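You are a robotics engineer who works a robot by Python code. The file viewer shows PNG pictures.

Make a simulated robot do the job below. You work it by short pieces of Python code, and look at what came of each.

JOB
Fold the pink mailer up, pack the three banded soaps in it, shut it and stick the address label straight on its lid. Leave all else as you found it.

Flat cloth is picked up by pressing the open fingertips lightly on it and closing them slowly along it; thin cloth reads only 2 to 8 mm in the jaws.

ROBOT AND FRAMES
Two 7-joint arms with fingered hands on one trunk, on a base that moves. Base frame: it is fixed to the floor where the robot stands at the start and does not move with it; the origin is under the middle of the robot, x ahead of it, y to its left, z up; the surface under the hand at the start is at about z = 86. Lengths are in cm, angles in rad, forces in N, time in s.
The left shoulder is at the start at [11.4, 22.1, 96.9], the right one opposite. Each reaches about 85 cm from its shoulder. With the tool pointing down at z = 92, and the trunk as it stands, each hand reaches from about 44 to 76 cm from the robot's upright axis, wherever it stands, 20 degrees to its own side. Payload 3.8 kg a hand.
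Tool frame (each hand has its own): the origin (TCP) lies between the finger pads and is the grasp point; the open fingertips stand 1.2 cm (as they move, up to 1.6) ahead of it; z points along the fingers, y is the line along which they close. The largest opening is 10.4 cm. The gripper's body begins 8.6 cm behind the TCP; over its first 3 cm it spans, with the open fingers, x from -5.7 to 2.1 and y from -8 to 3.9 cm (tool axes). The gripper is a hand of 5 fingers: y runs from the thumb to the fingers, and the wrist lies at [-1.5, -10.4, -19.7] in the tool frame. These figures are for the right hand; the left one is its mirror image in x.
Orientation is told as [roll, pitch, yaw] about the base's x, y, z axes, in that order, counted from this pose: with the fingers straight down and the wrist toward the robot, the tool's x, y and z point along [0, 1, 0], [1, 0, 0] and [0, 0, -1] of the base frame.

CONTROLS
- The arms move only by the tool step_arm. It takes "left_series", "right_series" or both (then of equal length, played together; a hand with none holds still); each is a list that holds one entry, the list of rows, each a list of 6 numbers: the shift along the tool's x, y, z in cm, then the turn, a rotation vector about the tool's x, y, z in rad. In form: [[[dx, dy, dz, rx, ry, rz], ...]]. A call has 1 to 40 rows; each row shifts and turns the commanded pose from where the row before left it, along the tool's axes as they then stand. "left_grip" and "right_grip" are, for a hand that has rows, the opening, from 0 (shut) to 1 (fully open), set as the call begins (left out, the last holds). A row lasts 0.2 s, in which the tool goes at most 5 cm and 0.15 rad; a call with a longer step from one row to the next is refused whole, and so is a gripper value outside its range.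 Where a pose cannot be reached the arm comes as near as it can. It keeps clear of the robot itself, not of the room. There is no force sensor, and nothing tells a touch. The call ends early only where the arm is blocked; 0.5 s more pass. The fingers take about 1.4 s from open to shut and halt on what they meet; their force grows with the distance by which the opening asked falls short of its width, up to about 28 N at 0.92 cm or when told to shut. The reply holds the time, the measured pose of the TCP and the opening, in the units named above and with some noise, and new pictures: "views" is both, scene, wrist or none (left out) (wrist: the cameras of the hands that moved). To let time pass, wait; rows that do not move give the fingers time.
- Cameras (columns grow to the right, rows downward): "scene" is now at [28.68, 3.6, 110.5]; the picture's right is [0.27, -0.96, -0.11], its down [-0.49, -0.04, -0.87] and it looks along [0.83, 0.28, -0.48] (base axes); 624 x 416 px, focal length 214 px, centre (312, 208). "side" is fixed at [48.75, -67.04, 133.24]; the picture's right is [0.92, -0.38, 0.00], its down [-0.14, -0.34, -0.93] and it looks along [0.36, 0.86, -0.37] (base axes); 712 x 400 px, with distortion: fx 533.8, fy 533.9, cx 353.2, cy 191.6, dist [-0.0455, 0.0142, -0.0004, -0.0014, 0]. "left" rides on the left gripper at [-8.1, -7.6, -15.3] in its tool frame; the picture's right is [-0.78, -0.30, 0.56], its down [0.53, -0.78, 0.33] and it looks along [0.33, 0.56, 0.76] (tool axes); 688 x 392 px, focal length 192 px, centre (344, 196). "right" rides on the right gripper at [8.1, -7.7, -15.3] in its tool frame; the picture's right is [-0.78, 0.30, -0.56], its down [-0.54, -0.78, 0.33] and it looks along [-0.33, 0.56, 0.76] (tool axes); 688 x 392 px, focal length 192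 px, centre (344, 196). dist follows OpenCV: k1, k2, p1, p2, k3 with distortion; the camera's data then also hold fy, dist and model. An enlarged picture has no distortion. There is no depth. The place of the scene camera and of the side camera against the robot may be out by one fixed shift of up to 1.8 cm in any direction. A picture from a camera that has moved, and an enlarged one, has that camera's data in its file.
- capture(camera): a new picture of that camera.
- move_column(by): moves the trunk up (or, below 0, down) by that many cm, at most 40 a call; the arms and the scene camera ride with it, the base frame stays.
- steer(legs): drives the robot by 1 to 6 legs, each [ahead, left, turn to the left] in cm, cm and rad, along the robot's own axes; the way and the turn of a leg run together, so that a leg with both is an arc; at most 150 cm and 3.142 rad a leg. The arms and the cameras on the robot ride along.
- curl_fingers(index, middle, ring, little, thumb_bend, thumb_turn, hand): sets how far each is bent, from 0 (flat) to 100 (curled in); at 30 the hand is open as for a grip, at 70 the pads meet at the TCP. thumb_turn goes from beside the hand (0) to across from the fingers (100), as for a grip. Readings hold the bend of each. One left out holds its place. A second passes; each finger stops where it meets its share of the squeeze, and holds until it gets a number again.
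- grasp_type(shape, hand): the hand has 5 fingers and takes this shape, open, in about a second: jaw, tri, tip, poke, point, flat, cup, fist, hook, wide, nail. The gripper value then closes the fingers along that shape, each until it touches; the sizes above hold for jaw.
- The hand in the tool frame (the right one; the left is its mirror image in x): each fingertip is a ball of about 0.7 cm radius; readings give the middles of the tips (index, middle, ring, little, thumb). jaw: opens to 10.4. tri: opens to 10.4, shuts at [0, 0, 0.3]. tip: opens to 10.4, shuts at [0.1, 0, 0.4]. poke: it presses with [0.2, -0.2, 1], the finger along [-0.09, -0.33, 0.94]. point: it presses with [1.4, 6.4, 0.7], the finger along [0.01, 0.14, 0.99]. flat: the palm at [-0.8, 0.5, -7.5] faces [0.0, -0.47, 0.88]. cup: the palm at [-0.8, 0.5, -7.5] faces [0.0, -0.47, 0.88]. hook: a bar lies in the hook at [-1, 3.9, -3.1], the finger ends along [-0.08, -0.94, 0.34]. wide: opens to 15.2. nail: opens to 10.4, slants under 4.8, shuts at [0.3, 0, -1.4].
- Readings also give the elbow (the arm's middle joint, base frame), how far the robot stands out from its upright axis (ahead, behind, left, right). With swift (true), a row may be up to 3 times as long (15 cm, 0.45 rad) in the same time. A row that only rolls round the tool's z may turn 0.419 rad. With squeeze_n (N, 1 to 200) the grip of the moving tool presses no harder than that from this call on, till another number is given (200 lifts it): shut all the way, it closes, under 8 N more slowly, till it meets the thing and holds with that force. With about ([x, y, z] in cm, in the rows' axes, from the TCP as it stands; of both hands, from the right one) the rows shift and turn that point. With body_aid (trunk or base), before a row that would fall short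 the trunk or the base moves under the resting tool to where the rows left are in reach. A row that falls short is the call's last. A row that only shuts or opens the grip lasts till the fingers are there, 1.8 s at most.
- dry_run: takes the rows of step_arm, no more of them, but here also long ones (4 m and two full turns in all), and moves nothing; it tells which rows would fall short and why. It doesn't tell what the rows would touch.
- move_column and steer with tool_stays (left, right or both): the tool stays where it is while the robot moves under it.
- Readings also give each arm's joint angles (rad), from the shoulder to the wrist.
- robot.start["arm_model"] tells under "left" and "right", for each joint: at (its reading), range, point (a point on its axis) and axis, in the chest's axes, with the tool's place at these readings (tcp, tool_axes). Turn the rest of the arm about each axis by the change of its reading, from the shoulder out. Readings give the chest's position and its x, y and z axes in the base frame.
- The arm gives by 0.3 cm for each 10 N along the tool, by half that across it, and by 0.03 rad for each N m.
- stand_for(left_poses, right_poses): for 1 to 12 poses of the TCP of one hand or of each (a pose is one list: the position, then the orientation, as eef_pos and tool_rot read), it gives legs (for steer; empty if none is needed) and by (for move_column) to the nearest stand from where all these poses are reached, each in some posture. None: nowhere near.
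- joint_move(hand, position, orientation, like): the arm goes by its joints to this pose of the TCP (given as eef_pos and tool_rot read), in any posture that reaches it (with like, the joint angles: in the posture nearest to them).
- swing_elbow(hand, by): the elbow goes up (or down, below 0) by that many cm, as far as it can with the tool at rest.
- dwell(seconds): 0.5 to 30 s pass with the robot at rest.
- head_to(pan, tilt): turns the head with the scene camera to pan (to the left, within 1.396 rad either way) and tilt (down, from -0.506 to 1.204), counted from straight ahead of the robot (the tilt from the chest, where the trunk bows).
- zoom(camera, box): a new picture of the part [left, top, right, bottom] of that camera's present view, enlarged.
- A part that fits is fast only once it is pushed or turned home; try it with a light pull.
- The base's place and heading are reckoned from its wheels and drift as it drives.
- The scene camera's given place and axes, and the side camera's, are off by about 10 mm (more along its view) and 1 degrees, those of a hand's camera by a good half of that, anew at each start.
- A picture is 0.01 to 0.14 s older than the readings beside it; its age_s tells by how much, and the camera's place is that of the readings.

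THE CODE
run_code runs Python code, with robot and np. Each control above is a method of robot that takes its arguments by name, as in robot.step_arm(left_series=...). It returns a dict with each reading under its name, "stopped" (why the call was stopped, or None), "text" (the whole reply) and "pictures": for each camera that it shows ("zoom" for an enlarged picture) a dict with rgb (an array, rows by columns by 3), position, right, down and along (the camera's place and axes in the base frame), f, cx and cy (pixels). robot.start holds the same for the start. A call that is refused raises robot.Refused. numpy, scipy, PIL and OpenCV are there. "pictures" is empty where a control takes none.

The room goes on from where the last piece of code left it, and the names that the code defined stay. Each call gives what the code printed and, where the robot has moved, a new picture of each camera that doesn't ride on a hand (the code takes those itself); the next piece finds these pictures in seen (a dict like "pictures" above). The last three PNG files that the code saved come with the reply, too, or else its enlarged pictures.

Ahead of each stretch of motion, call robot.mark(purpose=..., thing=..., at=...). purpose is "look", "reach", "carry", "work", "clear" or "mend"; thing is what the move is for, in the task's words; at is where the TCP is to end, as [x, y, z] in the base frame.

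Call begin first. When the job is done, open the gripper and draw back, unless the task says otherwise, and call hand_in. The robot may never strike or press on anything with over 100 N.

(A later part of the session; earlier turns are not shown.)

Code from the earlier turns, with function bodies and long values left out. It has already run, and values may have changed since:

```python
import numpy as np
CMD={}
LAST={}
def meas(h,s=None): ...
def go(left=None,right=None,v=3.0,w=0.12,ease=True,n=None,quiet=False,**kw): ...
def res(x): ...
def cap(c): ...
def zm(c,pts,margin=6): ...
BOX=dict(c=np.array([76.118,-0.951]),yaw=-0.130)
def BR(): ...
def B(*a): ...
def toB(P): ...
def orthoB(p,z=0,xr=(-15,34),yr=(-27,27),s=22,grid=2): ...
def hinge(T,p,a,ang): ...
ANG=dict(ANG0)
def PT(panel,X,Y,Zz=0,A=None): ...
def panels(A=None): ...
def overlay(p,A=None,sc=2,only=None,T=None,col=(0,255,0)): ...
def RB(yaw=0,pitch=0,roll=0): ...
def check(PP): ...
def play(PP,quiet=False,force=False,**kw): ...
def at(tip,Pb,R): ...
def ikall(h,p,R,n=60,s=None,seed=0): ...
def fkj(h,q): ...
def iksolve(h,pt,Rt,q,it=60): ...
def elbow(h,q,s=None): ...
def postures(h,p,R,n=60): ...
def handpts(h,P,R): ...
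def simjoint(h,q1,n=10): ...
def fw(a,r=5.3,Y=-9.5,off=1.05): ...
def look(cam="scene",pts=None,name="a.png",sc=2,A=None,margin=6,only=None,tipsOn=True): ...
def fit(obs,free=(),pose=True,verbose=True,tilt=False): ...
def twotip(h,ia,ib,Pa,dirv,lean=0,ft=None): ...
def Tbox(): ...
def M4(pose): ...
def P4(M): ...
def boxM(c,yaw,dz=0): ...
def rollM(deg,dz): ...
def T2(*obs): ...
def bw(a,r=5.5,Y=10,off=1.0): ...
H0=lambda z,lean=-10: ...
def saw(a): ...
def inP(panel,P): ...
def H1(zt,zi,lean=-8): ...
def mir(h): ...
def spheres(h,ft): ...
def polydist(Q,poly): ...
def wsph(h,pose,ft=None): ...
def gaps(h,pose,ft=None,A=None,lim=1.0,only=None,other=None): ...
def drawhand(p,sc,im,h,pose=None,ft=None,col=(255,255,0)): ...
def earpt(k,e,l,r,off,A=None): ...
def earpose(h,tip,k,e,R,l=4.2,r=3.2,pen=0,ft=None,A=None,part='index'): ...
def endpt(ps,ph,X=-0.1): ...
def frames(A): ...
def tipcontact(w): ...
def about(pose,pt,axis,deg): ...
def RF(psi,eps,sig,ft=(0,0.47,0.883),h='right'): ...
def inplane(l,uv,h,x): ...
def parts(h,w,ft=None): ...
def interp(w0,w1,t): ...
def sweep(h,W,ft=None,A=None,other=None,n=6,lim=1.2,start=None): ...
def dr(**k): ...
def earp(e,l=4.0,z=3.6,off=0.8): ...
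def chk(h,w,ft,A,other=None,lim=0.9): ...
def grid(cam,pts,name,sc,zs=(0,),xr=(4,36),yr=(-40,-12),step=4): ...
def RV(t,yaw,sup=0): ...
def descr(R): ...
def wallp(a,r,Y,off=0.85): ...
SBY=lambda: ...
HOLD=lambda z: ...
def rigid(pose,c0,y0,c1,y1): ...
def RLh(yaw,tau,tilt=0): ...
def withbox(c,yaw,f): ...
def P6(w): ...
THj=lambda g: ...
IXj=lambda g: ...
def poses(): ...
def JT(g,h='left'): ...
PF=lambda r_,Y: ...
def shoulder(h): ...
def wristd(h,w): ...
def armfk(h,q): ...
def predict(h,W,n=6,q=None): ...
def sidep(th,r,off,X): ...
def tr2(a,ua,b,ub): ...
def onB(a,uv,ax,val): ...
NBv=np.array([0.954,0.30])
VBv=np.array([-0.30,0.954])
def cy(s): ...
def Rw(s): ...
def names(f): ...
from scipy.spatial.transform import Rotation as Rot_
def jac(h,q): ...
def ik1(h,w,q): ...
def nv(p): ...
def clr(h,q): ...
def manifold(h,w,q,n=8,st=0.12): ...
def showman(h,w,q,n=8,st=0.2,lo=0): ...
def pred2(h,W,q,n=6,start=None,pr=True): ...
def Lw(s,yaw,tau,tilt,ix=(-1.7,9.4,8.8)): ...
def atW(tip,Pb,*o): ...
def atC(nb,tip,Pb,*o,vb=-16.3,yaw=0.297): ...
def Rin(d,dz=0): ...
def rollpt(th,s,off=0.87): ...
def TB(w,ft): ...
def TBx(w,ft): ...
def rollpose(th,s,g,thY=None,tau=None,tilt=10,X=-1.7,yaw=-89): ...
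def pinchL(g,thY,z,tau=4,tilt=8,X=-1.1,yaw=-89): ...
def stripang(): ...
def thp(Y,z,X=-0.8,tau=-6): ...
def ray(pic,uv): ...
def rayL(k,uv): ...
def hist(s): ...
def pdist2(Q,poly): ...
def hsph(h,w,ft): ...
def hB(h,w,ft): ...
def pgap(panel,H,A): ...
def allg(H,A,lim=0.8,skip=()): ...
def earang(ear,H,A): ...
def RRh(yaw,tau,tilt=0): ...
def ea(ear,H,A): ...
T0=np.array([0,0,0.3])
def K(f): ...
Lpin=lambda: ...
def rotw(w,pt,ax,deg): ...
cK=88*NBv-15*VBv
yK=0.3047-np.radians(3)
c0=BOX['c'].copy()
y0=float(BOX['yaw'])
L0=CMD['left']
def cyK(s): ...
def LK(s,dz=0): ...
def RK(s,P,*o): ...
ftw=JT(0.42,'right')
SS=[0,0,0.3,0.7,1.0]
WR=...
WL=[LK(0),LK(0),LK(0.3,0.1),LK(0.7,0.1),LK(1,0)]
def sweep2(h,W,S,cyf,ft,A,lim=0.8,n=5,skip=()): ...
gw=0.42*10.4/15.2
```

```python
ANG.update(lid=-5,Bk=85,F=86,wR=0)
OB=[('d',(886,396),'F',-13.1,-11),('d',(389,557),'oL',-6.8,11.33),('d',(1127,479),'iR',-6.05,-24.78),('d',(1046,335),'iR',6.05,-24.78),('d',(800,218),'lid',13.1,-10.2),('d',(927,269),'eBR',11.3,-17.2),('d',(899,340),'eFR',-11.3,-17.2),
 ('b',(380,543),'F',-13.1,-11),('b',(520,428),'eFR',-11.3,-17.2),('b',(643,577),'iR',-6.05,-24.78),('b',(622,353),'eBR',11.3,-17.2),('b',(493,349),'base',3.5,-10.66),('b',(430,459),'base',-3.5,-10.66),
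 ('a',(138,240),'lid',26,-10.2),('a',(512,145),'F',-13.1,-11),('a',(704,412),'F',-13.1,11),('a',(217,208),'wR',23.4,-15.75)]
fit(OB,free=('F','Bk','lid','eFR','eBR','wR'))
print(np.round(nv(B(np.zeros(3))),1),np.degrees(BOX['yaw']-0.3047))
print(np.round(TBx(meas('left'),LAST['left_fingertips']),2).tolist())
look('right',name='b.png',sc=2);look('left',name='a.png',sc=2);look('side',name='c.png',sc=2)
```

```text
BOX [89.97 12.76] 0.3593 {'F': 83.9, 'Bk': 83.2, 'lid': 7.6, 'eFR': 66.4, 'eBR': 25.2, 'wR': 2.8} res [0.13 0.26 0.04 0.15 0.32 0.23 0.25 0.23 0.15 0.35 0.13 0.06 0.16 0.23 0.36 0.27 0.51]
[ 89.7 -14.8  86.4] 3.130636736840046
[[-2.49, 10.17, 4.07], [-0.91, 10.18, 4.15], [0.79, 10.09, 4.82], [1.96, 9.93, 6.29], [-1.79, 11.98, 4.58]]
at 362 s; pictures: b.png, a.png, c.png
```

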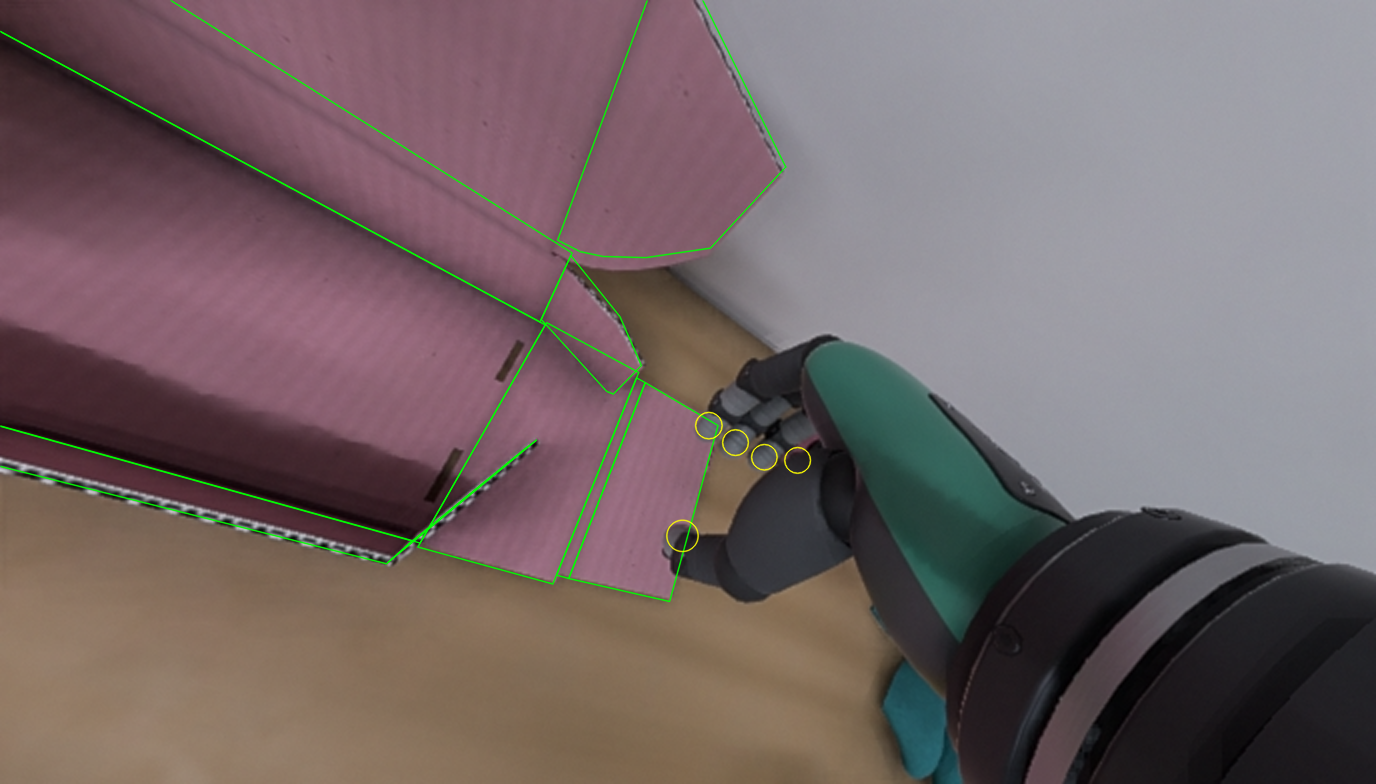

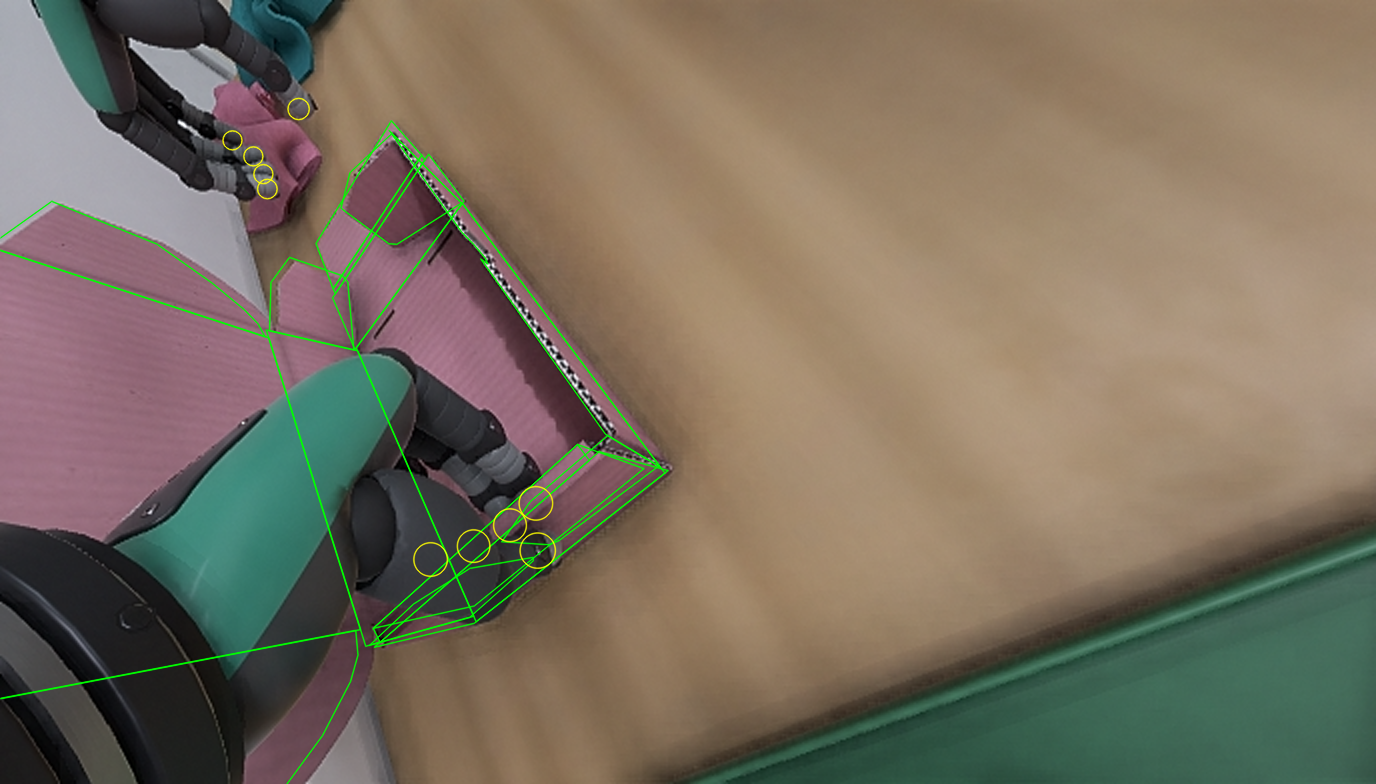

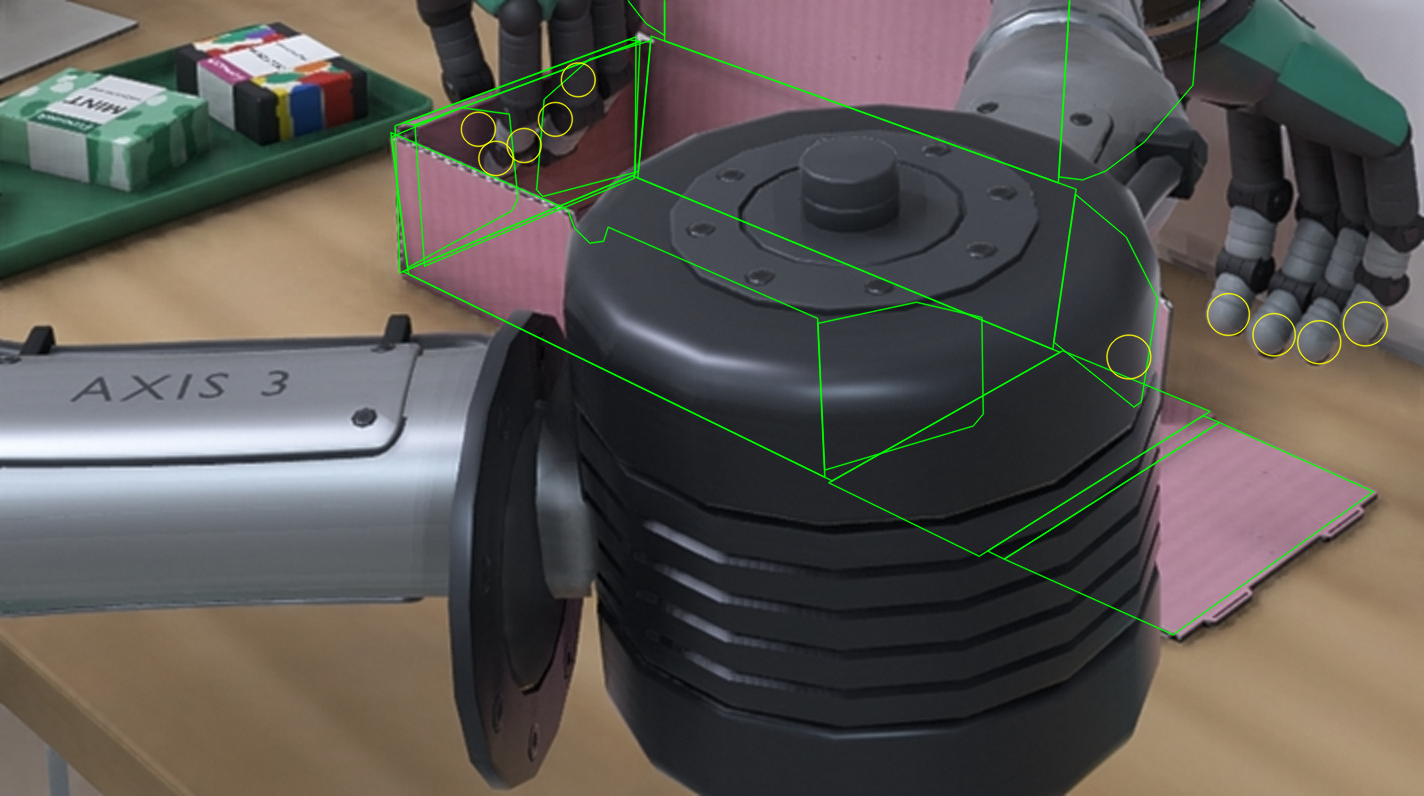

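```python
ANG['wR']=2
for gg,tau,X,z in [(0.42,-4,0.1,4.5),(0.5,-4,0.1,4.5)]:
  ft=JT(gg,'right');print(gg,tau,X,np.round(TBx(at(np.array([0,0,0.3]),np.array([X,0,z]),RRh(0,tau)),ft)[[0,4]],1).tolist())
  for Y in (-12,-10,-9,-8,-7,-6.5):
    w=at(np.array([0,0,0.3]),np.array([X,Y,z]),RRh(0,tau))
    H=hB('right',w,ft);print('   ',Y,ea('eFR',H,ANG),ea('eBR',H,ANG),allg(H,ANG,0.8,('eFR','eBR')))
ft=JT(0.5,'right')
def RP(P,*o): return at(T0,np.array(P,float),RRh(*o))
for P in [(3.2,-19,4.6),(2.8,-17.3,4.3),(1.5,-16.2,4.3),(0.4,-15.2,4.4),(0.1,-13.5,4.5)]:
    H=hB('right',RP(P,0,-4),ft);print(P,ea('eFR',H,ANG),ea('eBR',H,ANG),allg(H,ANG,1.0))
print(np.round(toB(CMD['right'][0]),1))
```

```text
0.42 -4 0.1 [[3.0, 0.6, 4.2], [-2.9, 0.0, 4.7]]
    -12 (92, 'th', 6.6) (99, 'in', 6.7) {}
    -10 (126, 'th', 6.6) (128, 'in', 6.7) {}
    -9 (137, 'th', 6.6) (137, 'in', 6.2) {}
    -8 (143, 'th', 6.6) (143, 'in', 5.7) {}
    -7 (147, 'th', 6.2) (147, 'in', 5.2) {}
    -6.5 (148, 'th', 5.7) (149, 'in', 5.2) {}
0.5 -4 0.1 [[3.4, 0.6, 4.2], [-3.3, -0.0, 4.8]]
    -12 (92, 'th', 6.7) (100, 'in', 6.7) {'wR': (0.7, 'middle')}
    -10 (129, 'th', 6.7) (130, 'in', 6.7) {'wR': (0.8, 'middle')}
    -9 (141, 'th', 6.7) (140, 'in', 6.2) {'lid': (0.8, 'middle'), 'wR': (0.8, 'middle')}
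    -8 (147, 'th', 6.7) (146, 'in', 5.7) {'lid': (0.8, 'middle')}
    -7 (150, 'th', 6.2) (150, 'in', 5.2) {'lid': (0.8, 'middle')}
    -6.5 (151, 'th', 5.7) (152, 'in', 5.2) {'lid': (0.8, 'middle')}
(3.2, -19, 4.6) None None {}
(2.8, -17.3, 4.3) None (17, 'in', 4.0) {'eBR': (0.7, 'index'), 'wR': (-0.1, 'index')}
(1.5, -16.2, 4.3) (45, 'th', 5.5) (35, 'in', 4.0) {'eBR': (-0.8, 'index'), 'wR': (0.9, 'index')}
(0.4, -15.2, 4.4) (52, 'th', 4.7) (52, 'in', 4.1) {'eBR': (-0.4, 'middle')}
(0.1, -13.5, 4.5) (66, 'th', 4.8) (75, 'in', 6.2) {'eBR': (0.1, 'ring'), 'eFR': (-0.0, 'thumb')}
[ -0.5 -20.8   7.3]
at 362 s; pictures: none, as the robot has not moved
```

```python
Lh=CMD['left'];Lp_=(Lh[0]-np.array([0,0,0.85]),Lh[1])
W=[RP((2.4,-18.9,4.9),0,-4),RP((2.4,-17.5,4.3),0,-4),RP((1.3,-16.3,4.3),0,-4),RP((0.2,-15.2,4.4),0,-4),RP((0.1,-13,4.5),0,-4)]
robot.mark(purpose='work',thing='right ears of the pink mailer',at=list(map(float,RP((0.1,-7.3,4.5),0,-4)[0])))
r=go(left=[Lp_]*5,right=W,v=1.2,w=0.08,right_grip=0.47*10.4/15.2)
ANG.update(eFR=72,eBR=82)
look('right',name='b.png',sc=2);look('scene',name='d.png',sc=1.5)
```

```text
t 365.1 stopped: None
left [84.55, 22.24, 90.69] [0.125, 0.167, -1.281] err [-0.09 -0.07  0.62] gap 0.33 bend [69.0, 70.0, 71.0, 72.0, 67.0, 100.0] elbow [53.97, 40.34, 98.96] q [1.31, 0.54, -0.79, 1.52, 1.35, -1.61, -0.79]
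right [94.55, 0.47, 91.21] [0.001, 0.069, 0.358] err [-0.1  -0.16 -0.02] gap 4.8 bend [52.0, 51.0, 51.0, 51.0, 51.0, 100.0] elbow [69.71, -32.18, 110.99] q [1.88, 0.7, -1.62, 1.6, 1.23, -1.18, 0.84]
at 365 s; pictures: scene, side, b.png, d.png
```

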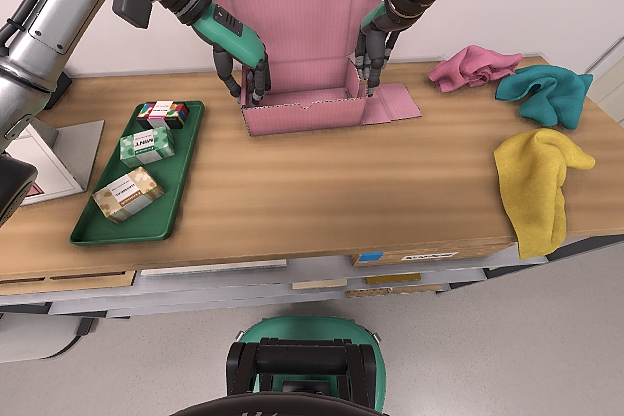

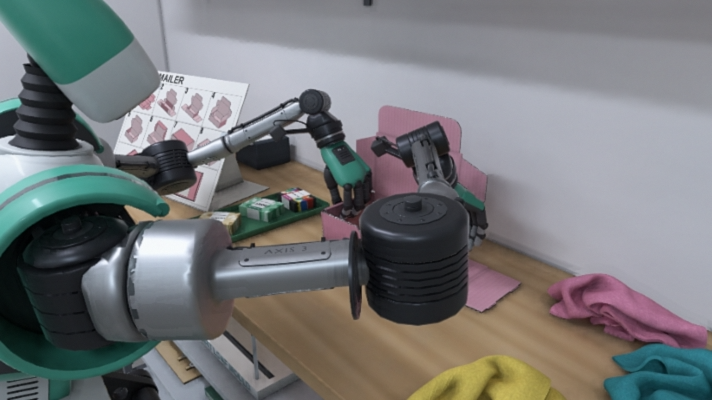

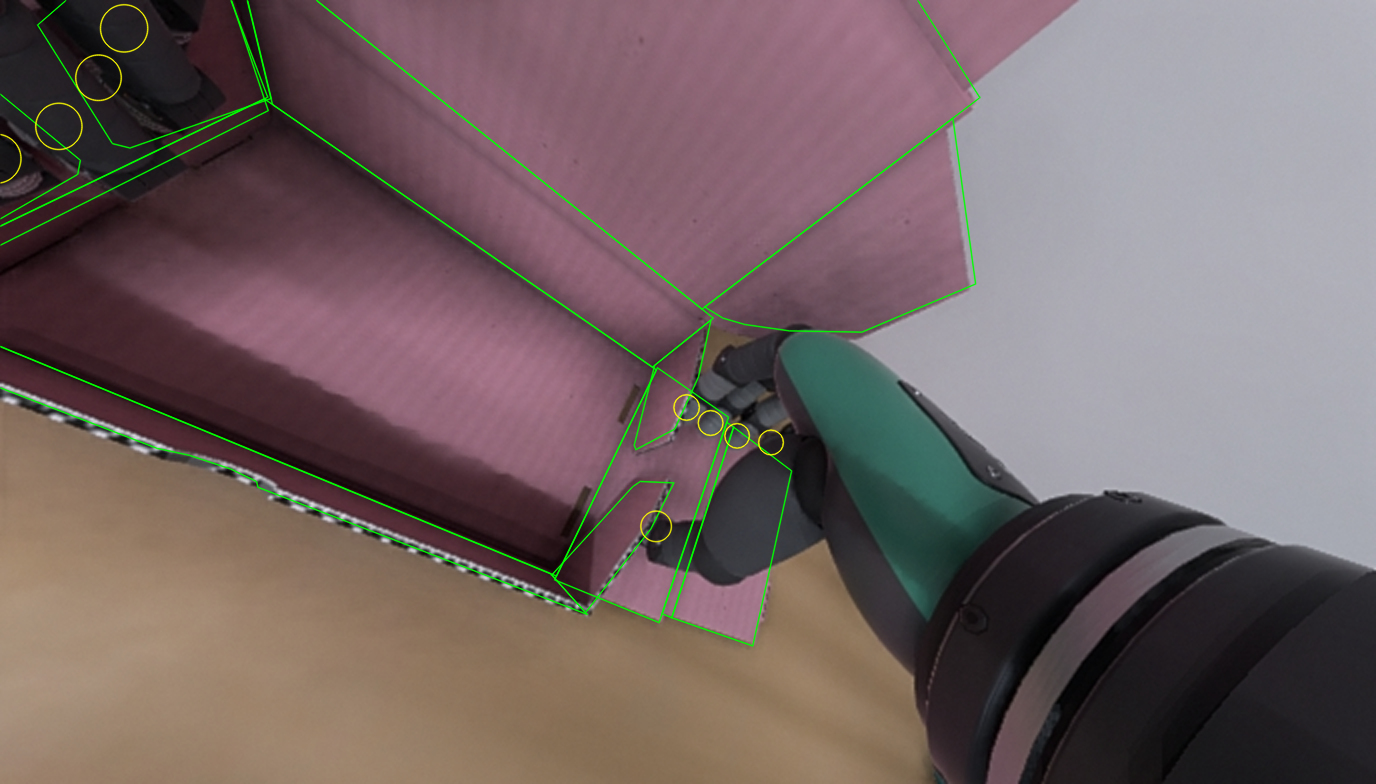

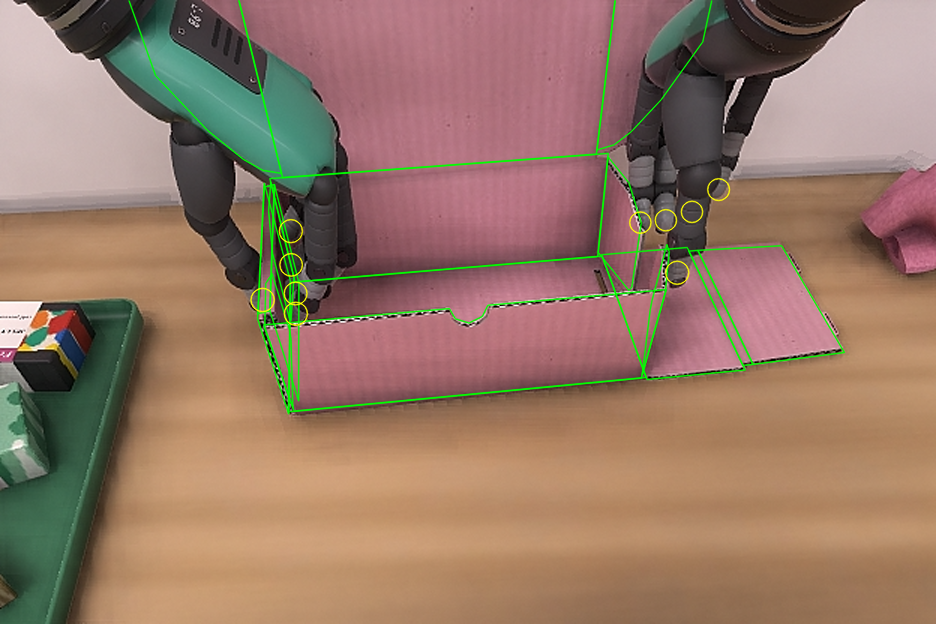

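```python
r=go(right=[RP((0.1,-7.4,4.5),0,-4)],v=1.0,w=0.08)
ANG.update(eFR=147,eBR=147)
look('right',name='b.png',sc=2);look('scene',name='d.png',sc=1.5);look('left',name='a.png',sc=2)
```

```text
t 367.7 stopped: None
left [84.55, 22.24, 90.69] [0.125, 0.167, -1.281] err [-0.09 -0.07  0.62] gap 0.33 bend [69.0, 70.0, 71.0, 72.0, 67.0, 100.0] elbow [53.97, 40.34, 98.96] q [1.3, 0.54, -0.79, 1.52, 1.35, -1.61, -0.79]
right [92.73, 5.84, 91.14] [-0.001, 0.069, 0.359] err [ 0.05 -0.04 -0.09] gap 4.86 bend [51.0, 51.0, 51.0, 51.0, 50.0, 100.0] elbow [70.95, -28.45, 111.29] q [1.88, 0.57, -1.63, 1.58, 1.2, -1.21, 0.95]
at 368 s; pictures: scene, side, b.png, d.png, a.png
```

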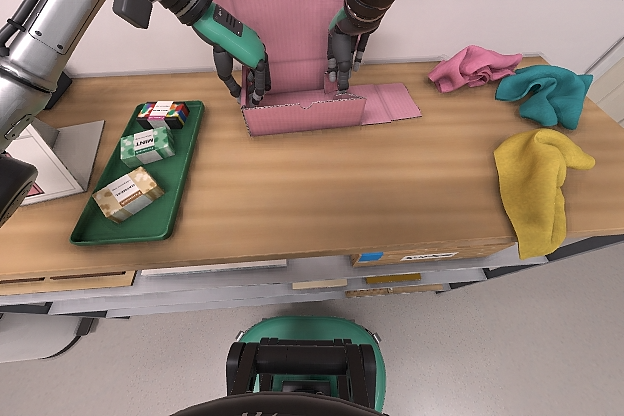

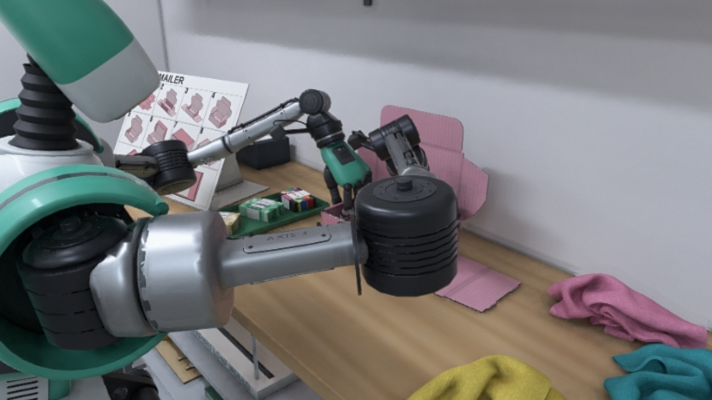

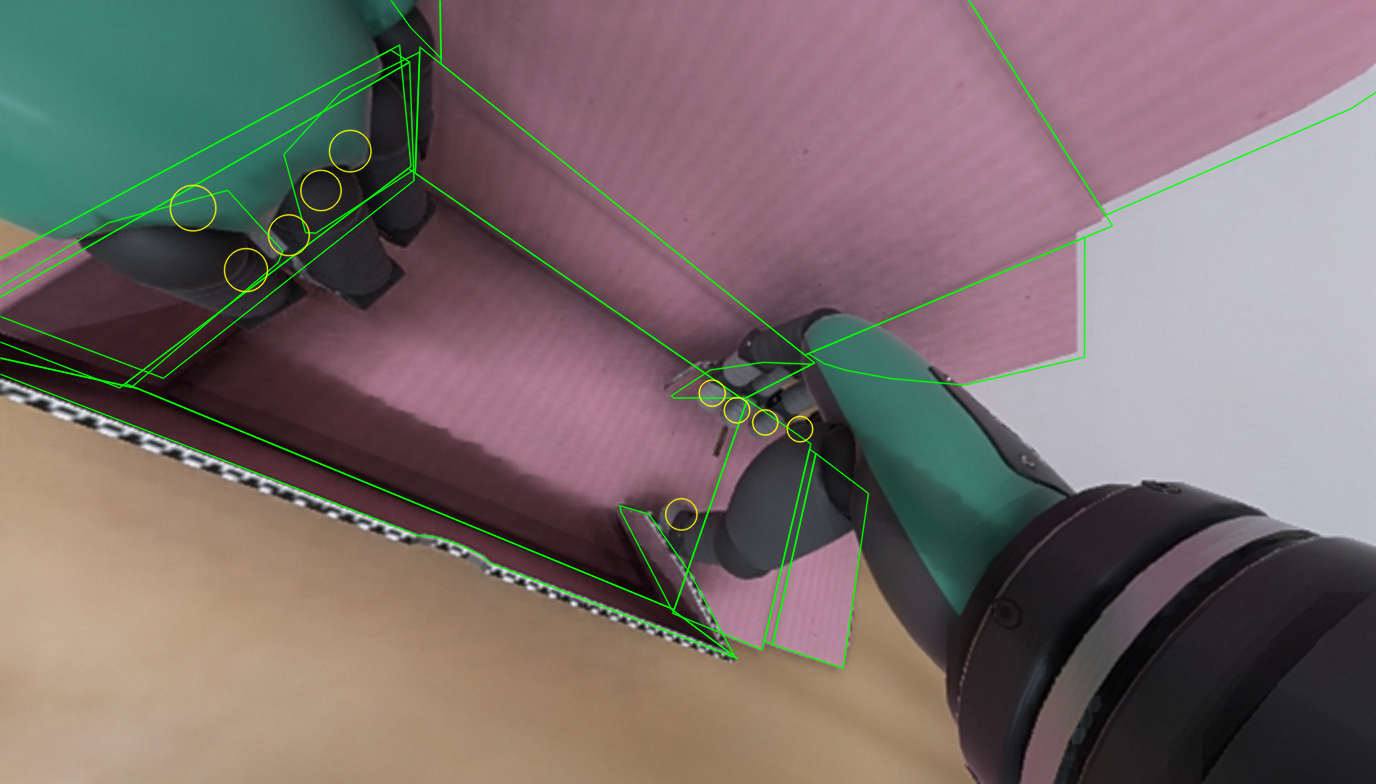

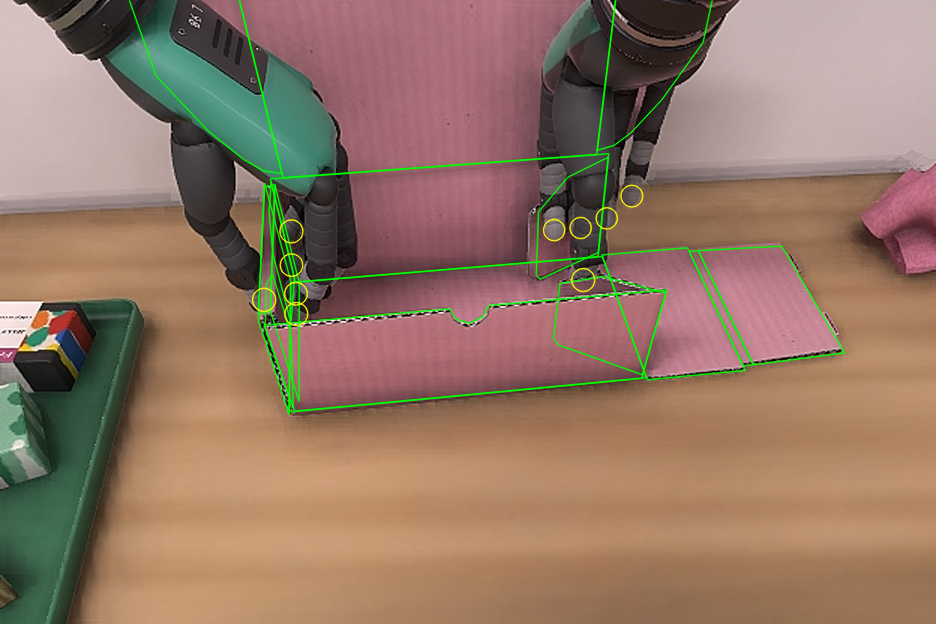

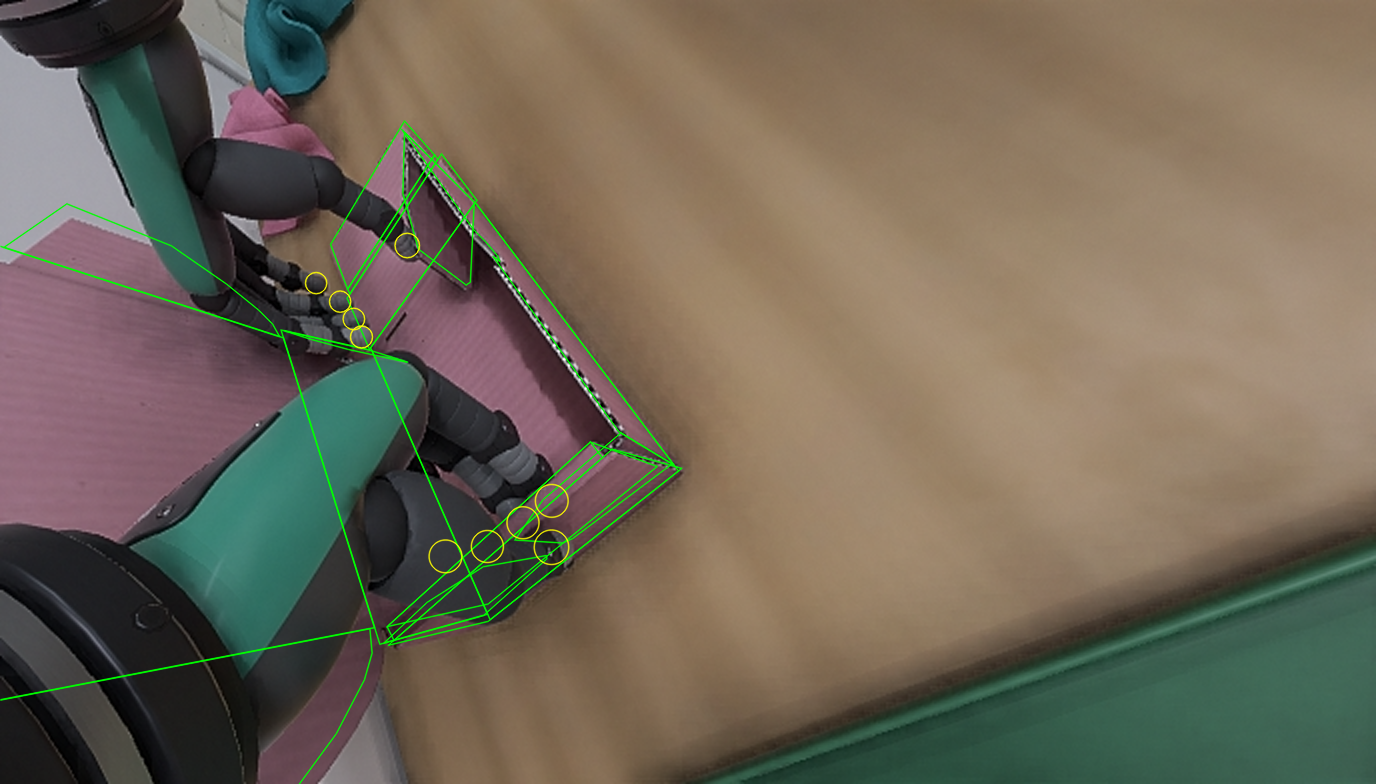

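```python
ANG.update(eFR=86,eBR=87)
piv=B(np.array([0,11.5,-0.3]));axX=BR()[:,0]
def Lt(deg,press=0.25):
    w=rotw(Lh,piv,axX,-deg);return (w[0]-np.array([0,0,press]),w[1])
pred2('left',[Lt(0),Lt(20)],np.array(LAST['left_joint angles']))
gS=0.14;ftS=JT(gS,'right')
def RI(P,*o,g=None): 
    ft=JT(gS if g is None else g,'right');return at(ft[0],np.array(P,float),RRh(*o))
W1=[RP((0.1,-14.5,4.8),0,-4),RP((-0.5,-22,6),25,8),RI((-1.7,-27.5,5.2),65,26)]
W2=[RI((-1.7,-27.3,3.6),82,35)]
pred2('right',W1+W2,np.array(LAST['right_joint angles']))
def Atilt(deg,**k):
    A=dict(ANG);A.update(k);A['tiltdeg']=deg;return A
def hBt(h,w,ft,deg):
    return hB(h,rotw(w,piv,axX,deg),ft)
for w in W1+W2: print([allg(hBt('right',w,ftS,d),ANG,1.5) for d in (0,5,10,15,20)])
C_,R_,N_=wsph('right',W2[0],ftS)
for n_ in dict.fromkeys(N_):
    m=N_==n_;i=np.argmin(C_[m][:,2]-R_[m]);print(n_,np.round(nv(C_[m][i]),1),round(C_[m][i][2]-R_[m][i]-86.15,1))
```

```text
0 el [63.2 22.  98.9] wr [ 86.6   2.8 111.9] [ 1.31  0.53 -0.79  1.5   1.35 -1.61 -0.79] clr [3.4 6.5 4.8 9. ] 
1 el [59.4 25.8 95.4] wr [ 86.1  11.3 108.2] [ 1.09  0.65 -0.57  1.56  1.57 -1.42 -0.95] clr [3.1 3.2 2.2 9. ] 
0 el [ 56.2 -52.2 111.1] wr [ 81.6 -31.3 111.9] [ 1.88  0.73 -1.62  1.59  1.25 -1.17  0.8 ] clr [9. 9. 9. 9.] 
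1 el [ 49.5 -57.9 109.1] wr [ 79.5 -44.3 110.8] [ 1.79  1.03 -1.53  1.63  1.55 -0.84  0.03] clr [9. 9. 9. 9.] 
2 el [ 51.6 -56.1 104.6] wr [ 84.2 -61.2 104.5] [ 1.51  0.92 -1.23  0.97  2.44 -1.3  -1.41] clr [9. 9. 9. 9.] 
3 el [ 52.6 -43.7  88.7] wr [ 78.2 -60.3 101. ] [13.64  6.63 -2.81 -0.95 10.68 -2.16 -7.74] clr [ 9.  -0.6  9.   9. ] ERR0.111
[{}, {'oR': (1.5, 'middle')}, {'oR': (-0.7, 'ring'), 'sR': (-0.7, 'ring'), 'iR': (-0.1, 'ring')}, {'oR': (-0.8, 'middle'), 'sR': (-0.8, 'ring'), 'iR': (-0.8, 'little')}, {'oR': (-1.0, 'thumb'), 'sR': (-0.6, 'middle'), 'iR': (-1.0, 'ring')}]
[{}, {}, {'iR': (-0.7, 'thumb')}, {'iR': (-0.9, 'thumb')}, {'iR': (-1.0, 'middle')}]
[{}, {}, {}, {}, {}]
[{}, {}, {}, {}, {}]
index [ 89.4 -42.2  90. ] 3.3
middle [ 91.1 -42.3  90. ] 3.2
ring [ 92.8 -42.6  90.4] 3.6
little [ 94.2 -43.3  91.5] 4.7
thumb [ 89.8 -44.7  88.4] 1.6
palm [ 89.  -47.7  97.6] 9.8
wrist [ 90.2 -57.9  98.8] 9.0
cam [ 80.  -58.9  98.1] 9.5
at 368 s; pictures: none, as the robot has not moved
```

```python
c0=BOX['c'].copy();y0=float(BOX['yaw'])
pin=B(np.array([-1.6,11,0]))
def turnbox(deg):
    Q=Rot_.from_euler('z',deg,degrees=True).as_matrix()[:2,:2];return pin[:2]+Q@(c0-pin[:2]),y0+np.radians(deg)
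def Lt(deg,turn=0,press=0.25):
    w=rotw(rotw(Lh,piv,axX,-deg),pin,[0,0,1],turn);return (w[0]-np.array([0,0,press]),w[1])
pred2('left',[Lt(0),Lt(19,-8)],np.array(LAST['left_joint angles']))
cT,yT=turnbox(-13)
W1=[RP((0.1,-14.5,4.8),0,-4),RP((-2,-22,6),20,8)]+withbox(cT,yT,lambda:[RI((-1,-28,5.5),62,26)])
W2=withbox(cT,yT,lambda:[RI((-1.7,-27.3,3.6),72,33),RI((-1.7,-20,4),78,33),RI((-1.7,-14.3,9.2),85,30),RI((-1.7,-9.5,8.8),88,17),RI((-1.7,-7.6,5.9),89,18,5),RI((-1.7,-8,1.3),89,-11,3)])
pred2('right',W1+W2,np.array(LAST['right_joint angles']))
print(np.round(toB(W1[-1][0]),1))
```

```text
0 el [63.2 22.  98.9] wr [ 86.6   2.8 111.9] [ 1.31  0.53 -0.79  1.5   1.35 -1.61 -0.79] clr [3.4 6.5 4.8 9. ] 
1 el [60.8 24.4 96.2] wr [ 88.2  11.  108.5] [ 1.15  0.6  -0.6   1.45  1.62 -1.52 -1.09] clr [2.7 4.  2.  9. ] 
0 el [ 56.2 -52.2 111.1] wr [ 81.6 -31.3 111.9] [ 1.88  0.73 -1.62  1.59  1.25 -1.17  0.8 ] clr [9. 9. 9. 9.] 
1 el [ 48.2 -58.7 109.4] wr [ 77.4 -43.4 110.8] [ 1.81  1.09 -1.56  1.74  1.43 -0.84  0.23] clr [9. 9. 9. 9.] 
2 el [ 38.4 -62.  107.5] wr [ 71.1 -59.1 104.8] [ 1.52  1.44 -1.4   1.7   2.51 -0.8  -1.19] clr [9. 9. 9. 9.] 
3 el [ 40.5 -61.5 106.1] wr [ 72.9 -61.1 100.4] [ 1.42  1.35 -1.38  1.54  2.76 -0.96 -1.53] clr [9.  8.3 9.  9. ] 
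4 el [ 44.1 -60.3 105.3] wr [ 76.2 -54.6 100.8] [ 1.46  1.22 -1.4   1.57  2.69 -0.92 -1.46] clr [9.  8.4 9.  9. ] 
5 el [ 48.3 -58.6 106.7] wr [ 79.8 -49.  107.1] [ 1.62  1.08 -1.41  1.55  2.56 -0.99 -1.26] clr [9. 9. 9. 9.] 
6 el [ 52.7 -55.7 109. ] wr [ 82.4 -41.4 110.9] [ 1.78  0.9  -1.51  1.52  2.33 -1.03 -1.02] clr [9. 9. 9. 9.] 
7 el [ 52.8 -55.6 107.8] wr [ 81.6 -39.6 107.8] [ 1.72  0.9  -1.52  1.58  2.29 -0.91 -1.1 ] clr [9. 9. 9. 9.] 
8 el [ 57.4 -50.4 112.3] wr [ 83.6 -30.5 109.8] [ 1.94  0.65 -1.77  1.5   1.96 -1.1  -0.72] clr [9. 9. 9. 9.] 
[-10.3 -28.6   5.2]
at 368 s; pictures: none, as the robot has not moved
```

```python
W1=[RP((0.1,-14.5,4.8),0,-4),RP((-2,-22.5,6.2),20,8)]+withbox(cT,yT,lambda:[RI((-0.5,-28.3,6.0),55,24),RI((-1.2,-28,5.3),66,30)])
WL=[Lt(0,0,0.7),Lt(0,0,0.4),Lt(1,0,0.25),Lt(19,-8,0.25)]
robot.mark(purpose='reach',thing='right side panel of the pink mailer',at=list(map(float,W1[-1][0])))
r=go(left=WL,right=W1,v=2.0,w=0.1,right_grip=gS*10.4/15.2)
BOX['c'],BOX['yaw']=turnbox(-11)
look('right',name='b.png',sc=2);look('scene',name='d.png',sc=1.5);look('left',name='a.png',sc=2)
```

```text
t 371.7 stopped: None
left [84.06, 23.93, 90.91] [0.144, -0.158, -1.416] err [-0.21  0.06  0.27] gap 0.3 bend [66.0, 69.0, 71.0, 72.0, 67.0, 100.0] elbow [50.39, 41.99, 96.39] q [1.15, 0.62, -0.6, 1.47, 1.62, -1.51, -1.08]
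right [90.52, -17.51, 91.27] [-0.004, -0.521, 1.282] err [ 0.2   0.12 -0.05] gap 1.36 bend [64.0, 64.0, 64.0, 64.0, 65.0, 100.0] elbow [56.04, -47.26, 107.42] q [1.49, 1.42, -1.41, 1.64, 2.66, -0.85, -1.37]
at 372 s; pictures: scene, side, b.png, d.png, a.png
```

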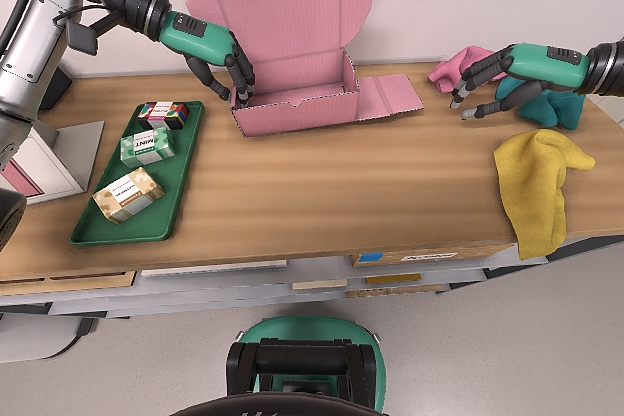

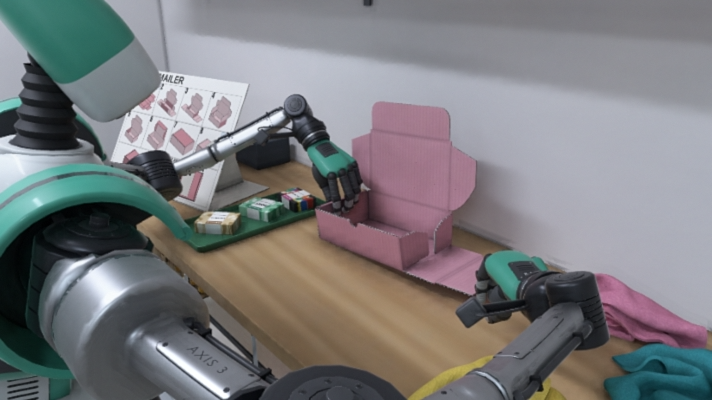

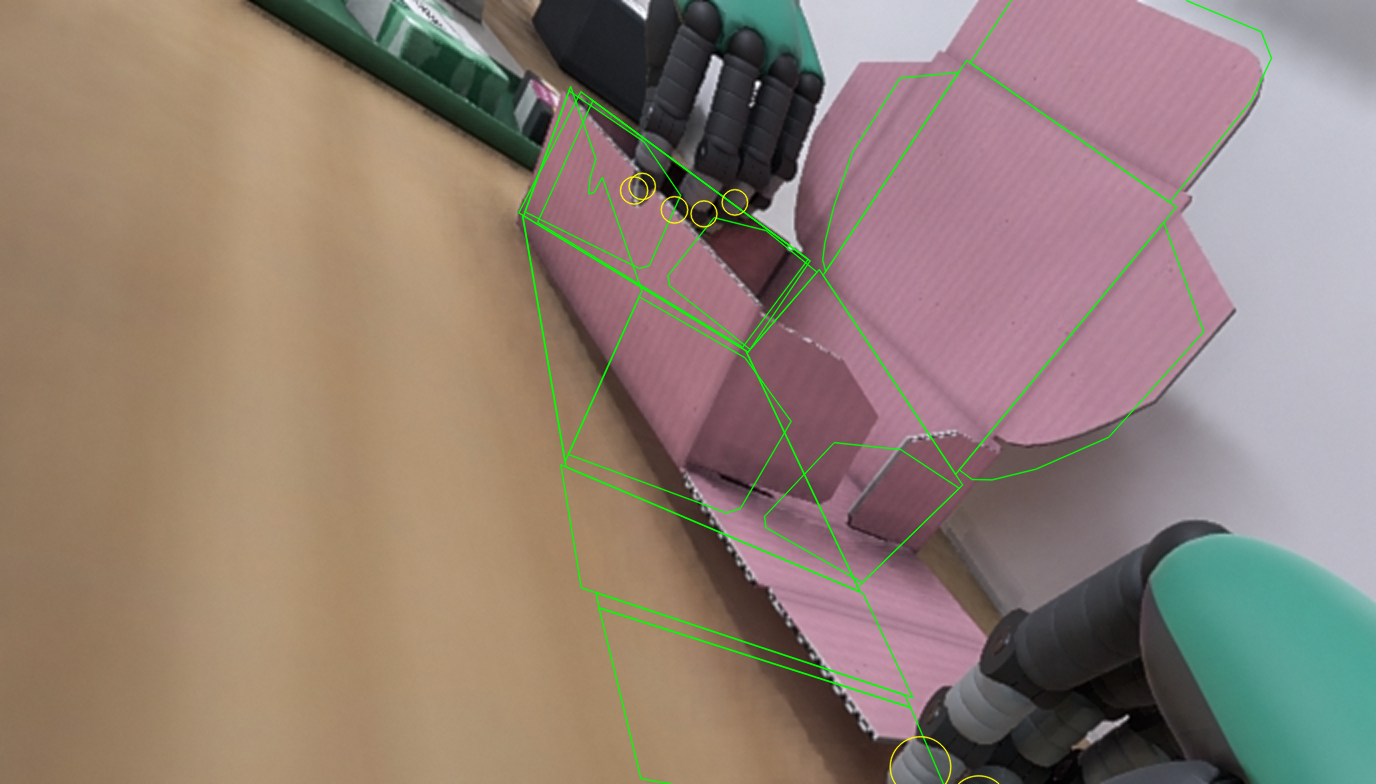

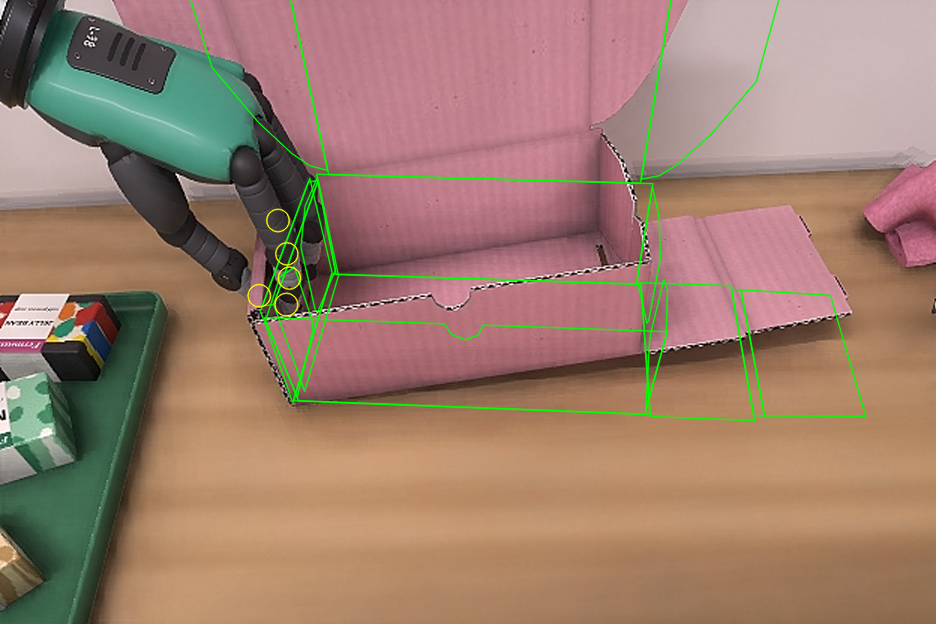

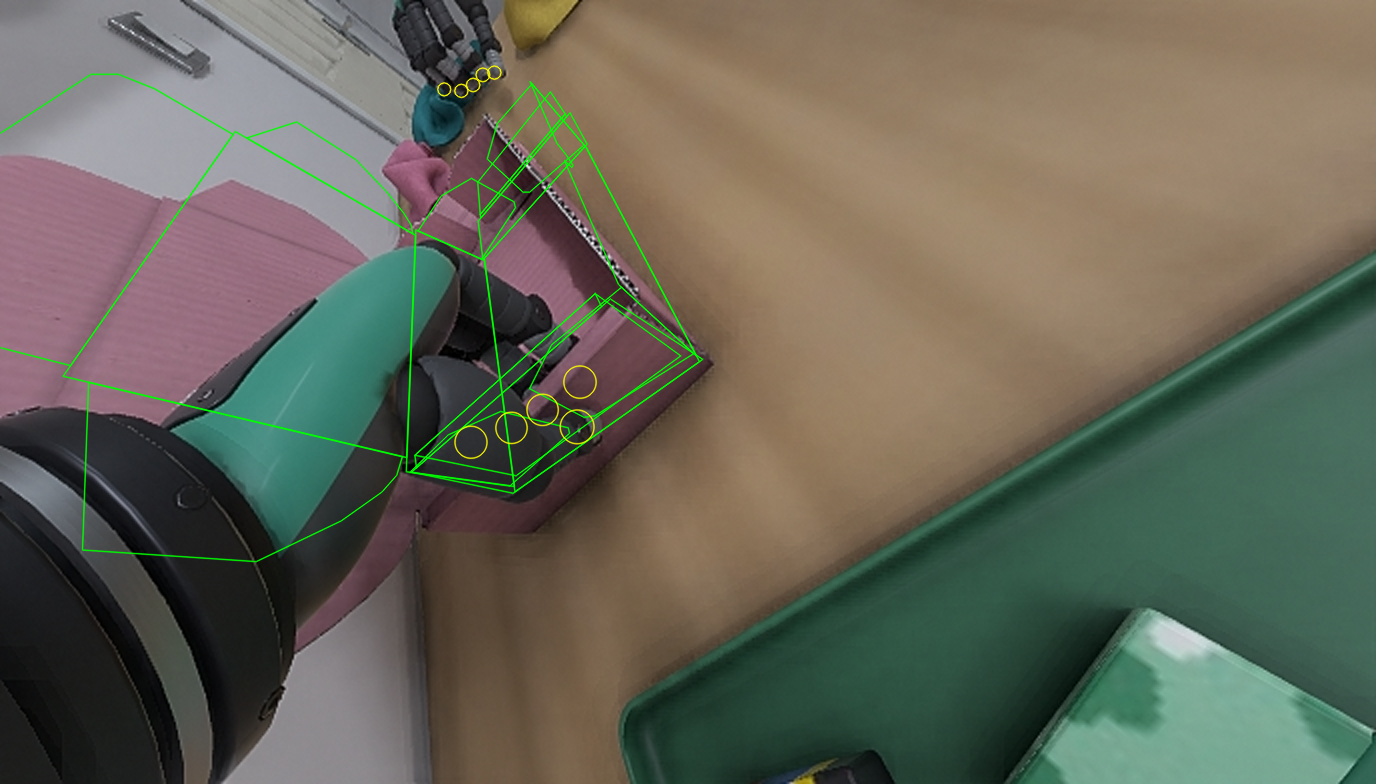

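```python
BOX['c'],BOX['yaw']=c0.copy(),y0
OB=[('d',(850,314),'iR',-6.05,-24.78),('d',(793,207),'iR',6.05,-24.78),('d',(293,403),'oL',-6.8,11.33),('d',(649,262),'F',-13.1,-11),('d',(648,352),'oR',-6.8,-11.33),('d',(592,128),'lid',13.1,-10.2),
 ('b',(877,738),'iR',-6.05,-24.78),('b',(683,468),'oR',-6.8,-11.33),('b',(764,316),'F',-13.1,-11),('b',(523,225),'oL',-6.8,11.33),('b',(1235,310),'wR',23.4,-15.75),('b',(1157,402),'wR',18.8,-15.75),('b',(1190,200),'lid',26,-10.2),('b',(877,417),'eFR',-11.3,-17.2),('b',(905,438),'eBR',11.3,-17.2),
 ('a',(712,364),'oL',-6.8,11.33),('a',(538,533),'oL',6.8,11.33),('a',(487,118),'F',-13.1,-11),('a',(163,198),'lid',26,-10.2)]
fit(OB,free=('F','Bk','lid','eFR','eBR','wR','roll','pitch','dz','oR'))
print(np.round(nv(B(np.zeros(3))),1),np.degrees(BOX['yaw']-0.3047))
print([np.round(PT(*p),2).tolist() for p in [('iR',-6.05,-24.78),('iR',6.05,-24.78),('oR',-6.8,-11.33),('oL',-6.8,11.33),('oL',6.8,11.33)]])
print(np.round(TBx(meas('left'),LAST['left_fingertips']),2).tolist())
print(np.round(TBx(meas('right'),LAST['right_fingertips']),2).tolist())
look('right',name='b.png',sc=2);look('scene',name='d.png',sc=1.5)
```

```text
BOX [89.71 13.57] 0.3355 {'F': 84.4, 'Bk': 85.8, 'lid': 0.6, 'eFR': 83.9, 'eBR': 82.7, 'wR': -1.5, 'roll': -5.1, 'pitch': 0.2, 'dz': 0.4, 'oR': 0.1} res [0.13 0.14 0.34 0.13 0.29 0.34 0.08 0.2  0.27 0.34 0.03 0.05 0.14 0.07 0.12 0.27 0.67 0.41 0.14]
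[ 89.7 -14.   86.4] 1.7668428849183133
[[-6.06, -24.68, 2.65], [6.04, -24.68, 2.68], [-6.8, -11.28, 1.42], [-6.8, 11.28, -0.61], [6.8, 11.28, -0.57]]
[[-3.0, 10.75, 4.08], [-0.84, 10.58, 4.39], [0.63, 10.62, 5.06], [1.87, 10.84, 6.43], [-1.96, 12.46, 4.1]]
[[-9.16, -28.04, 5.21], [-7.77, -29.12, 5.22], [-6.5, -30.2, 5.62], [-5.41, -31.46, 6.83], [-10.05, -30.55, 3.83]]
at 372 s; pictures: b.png, d.png
```

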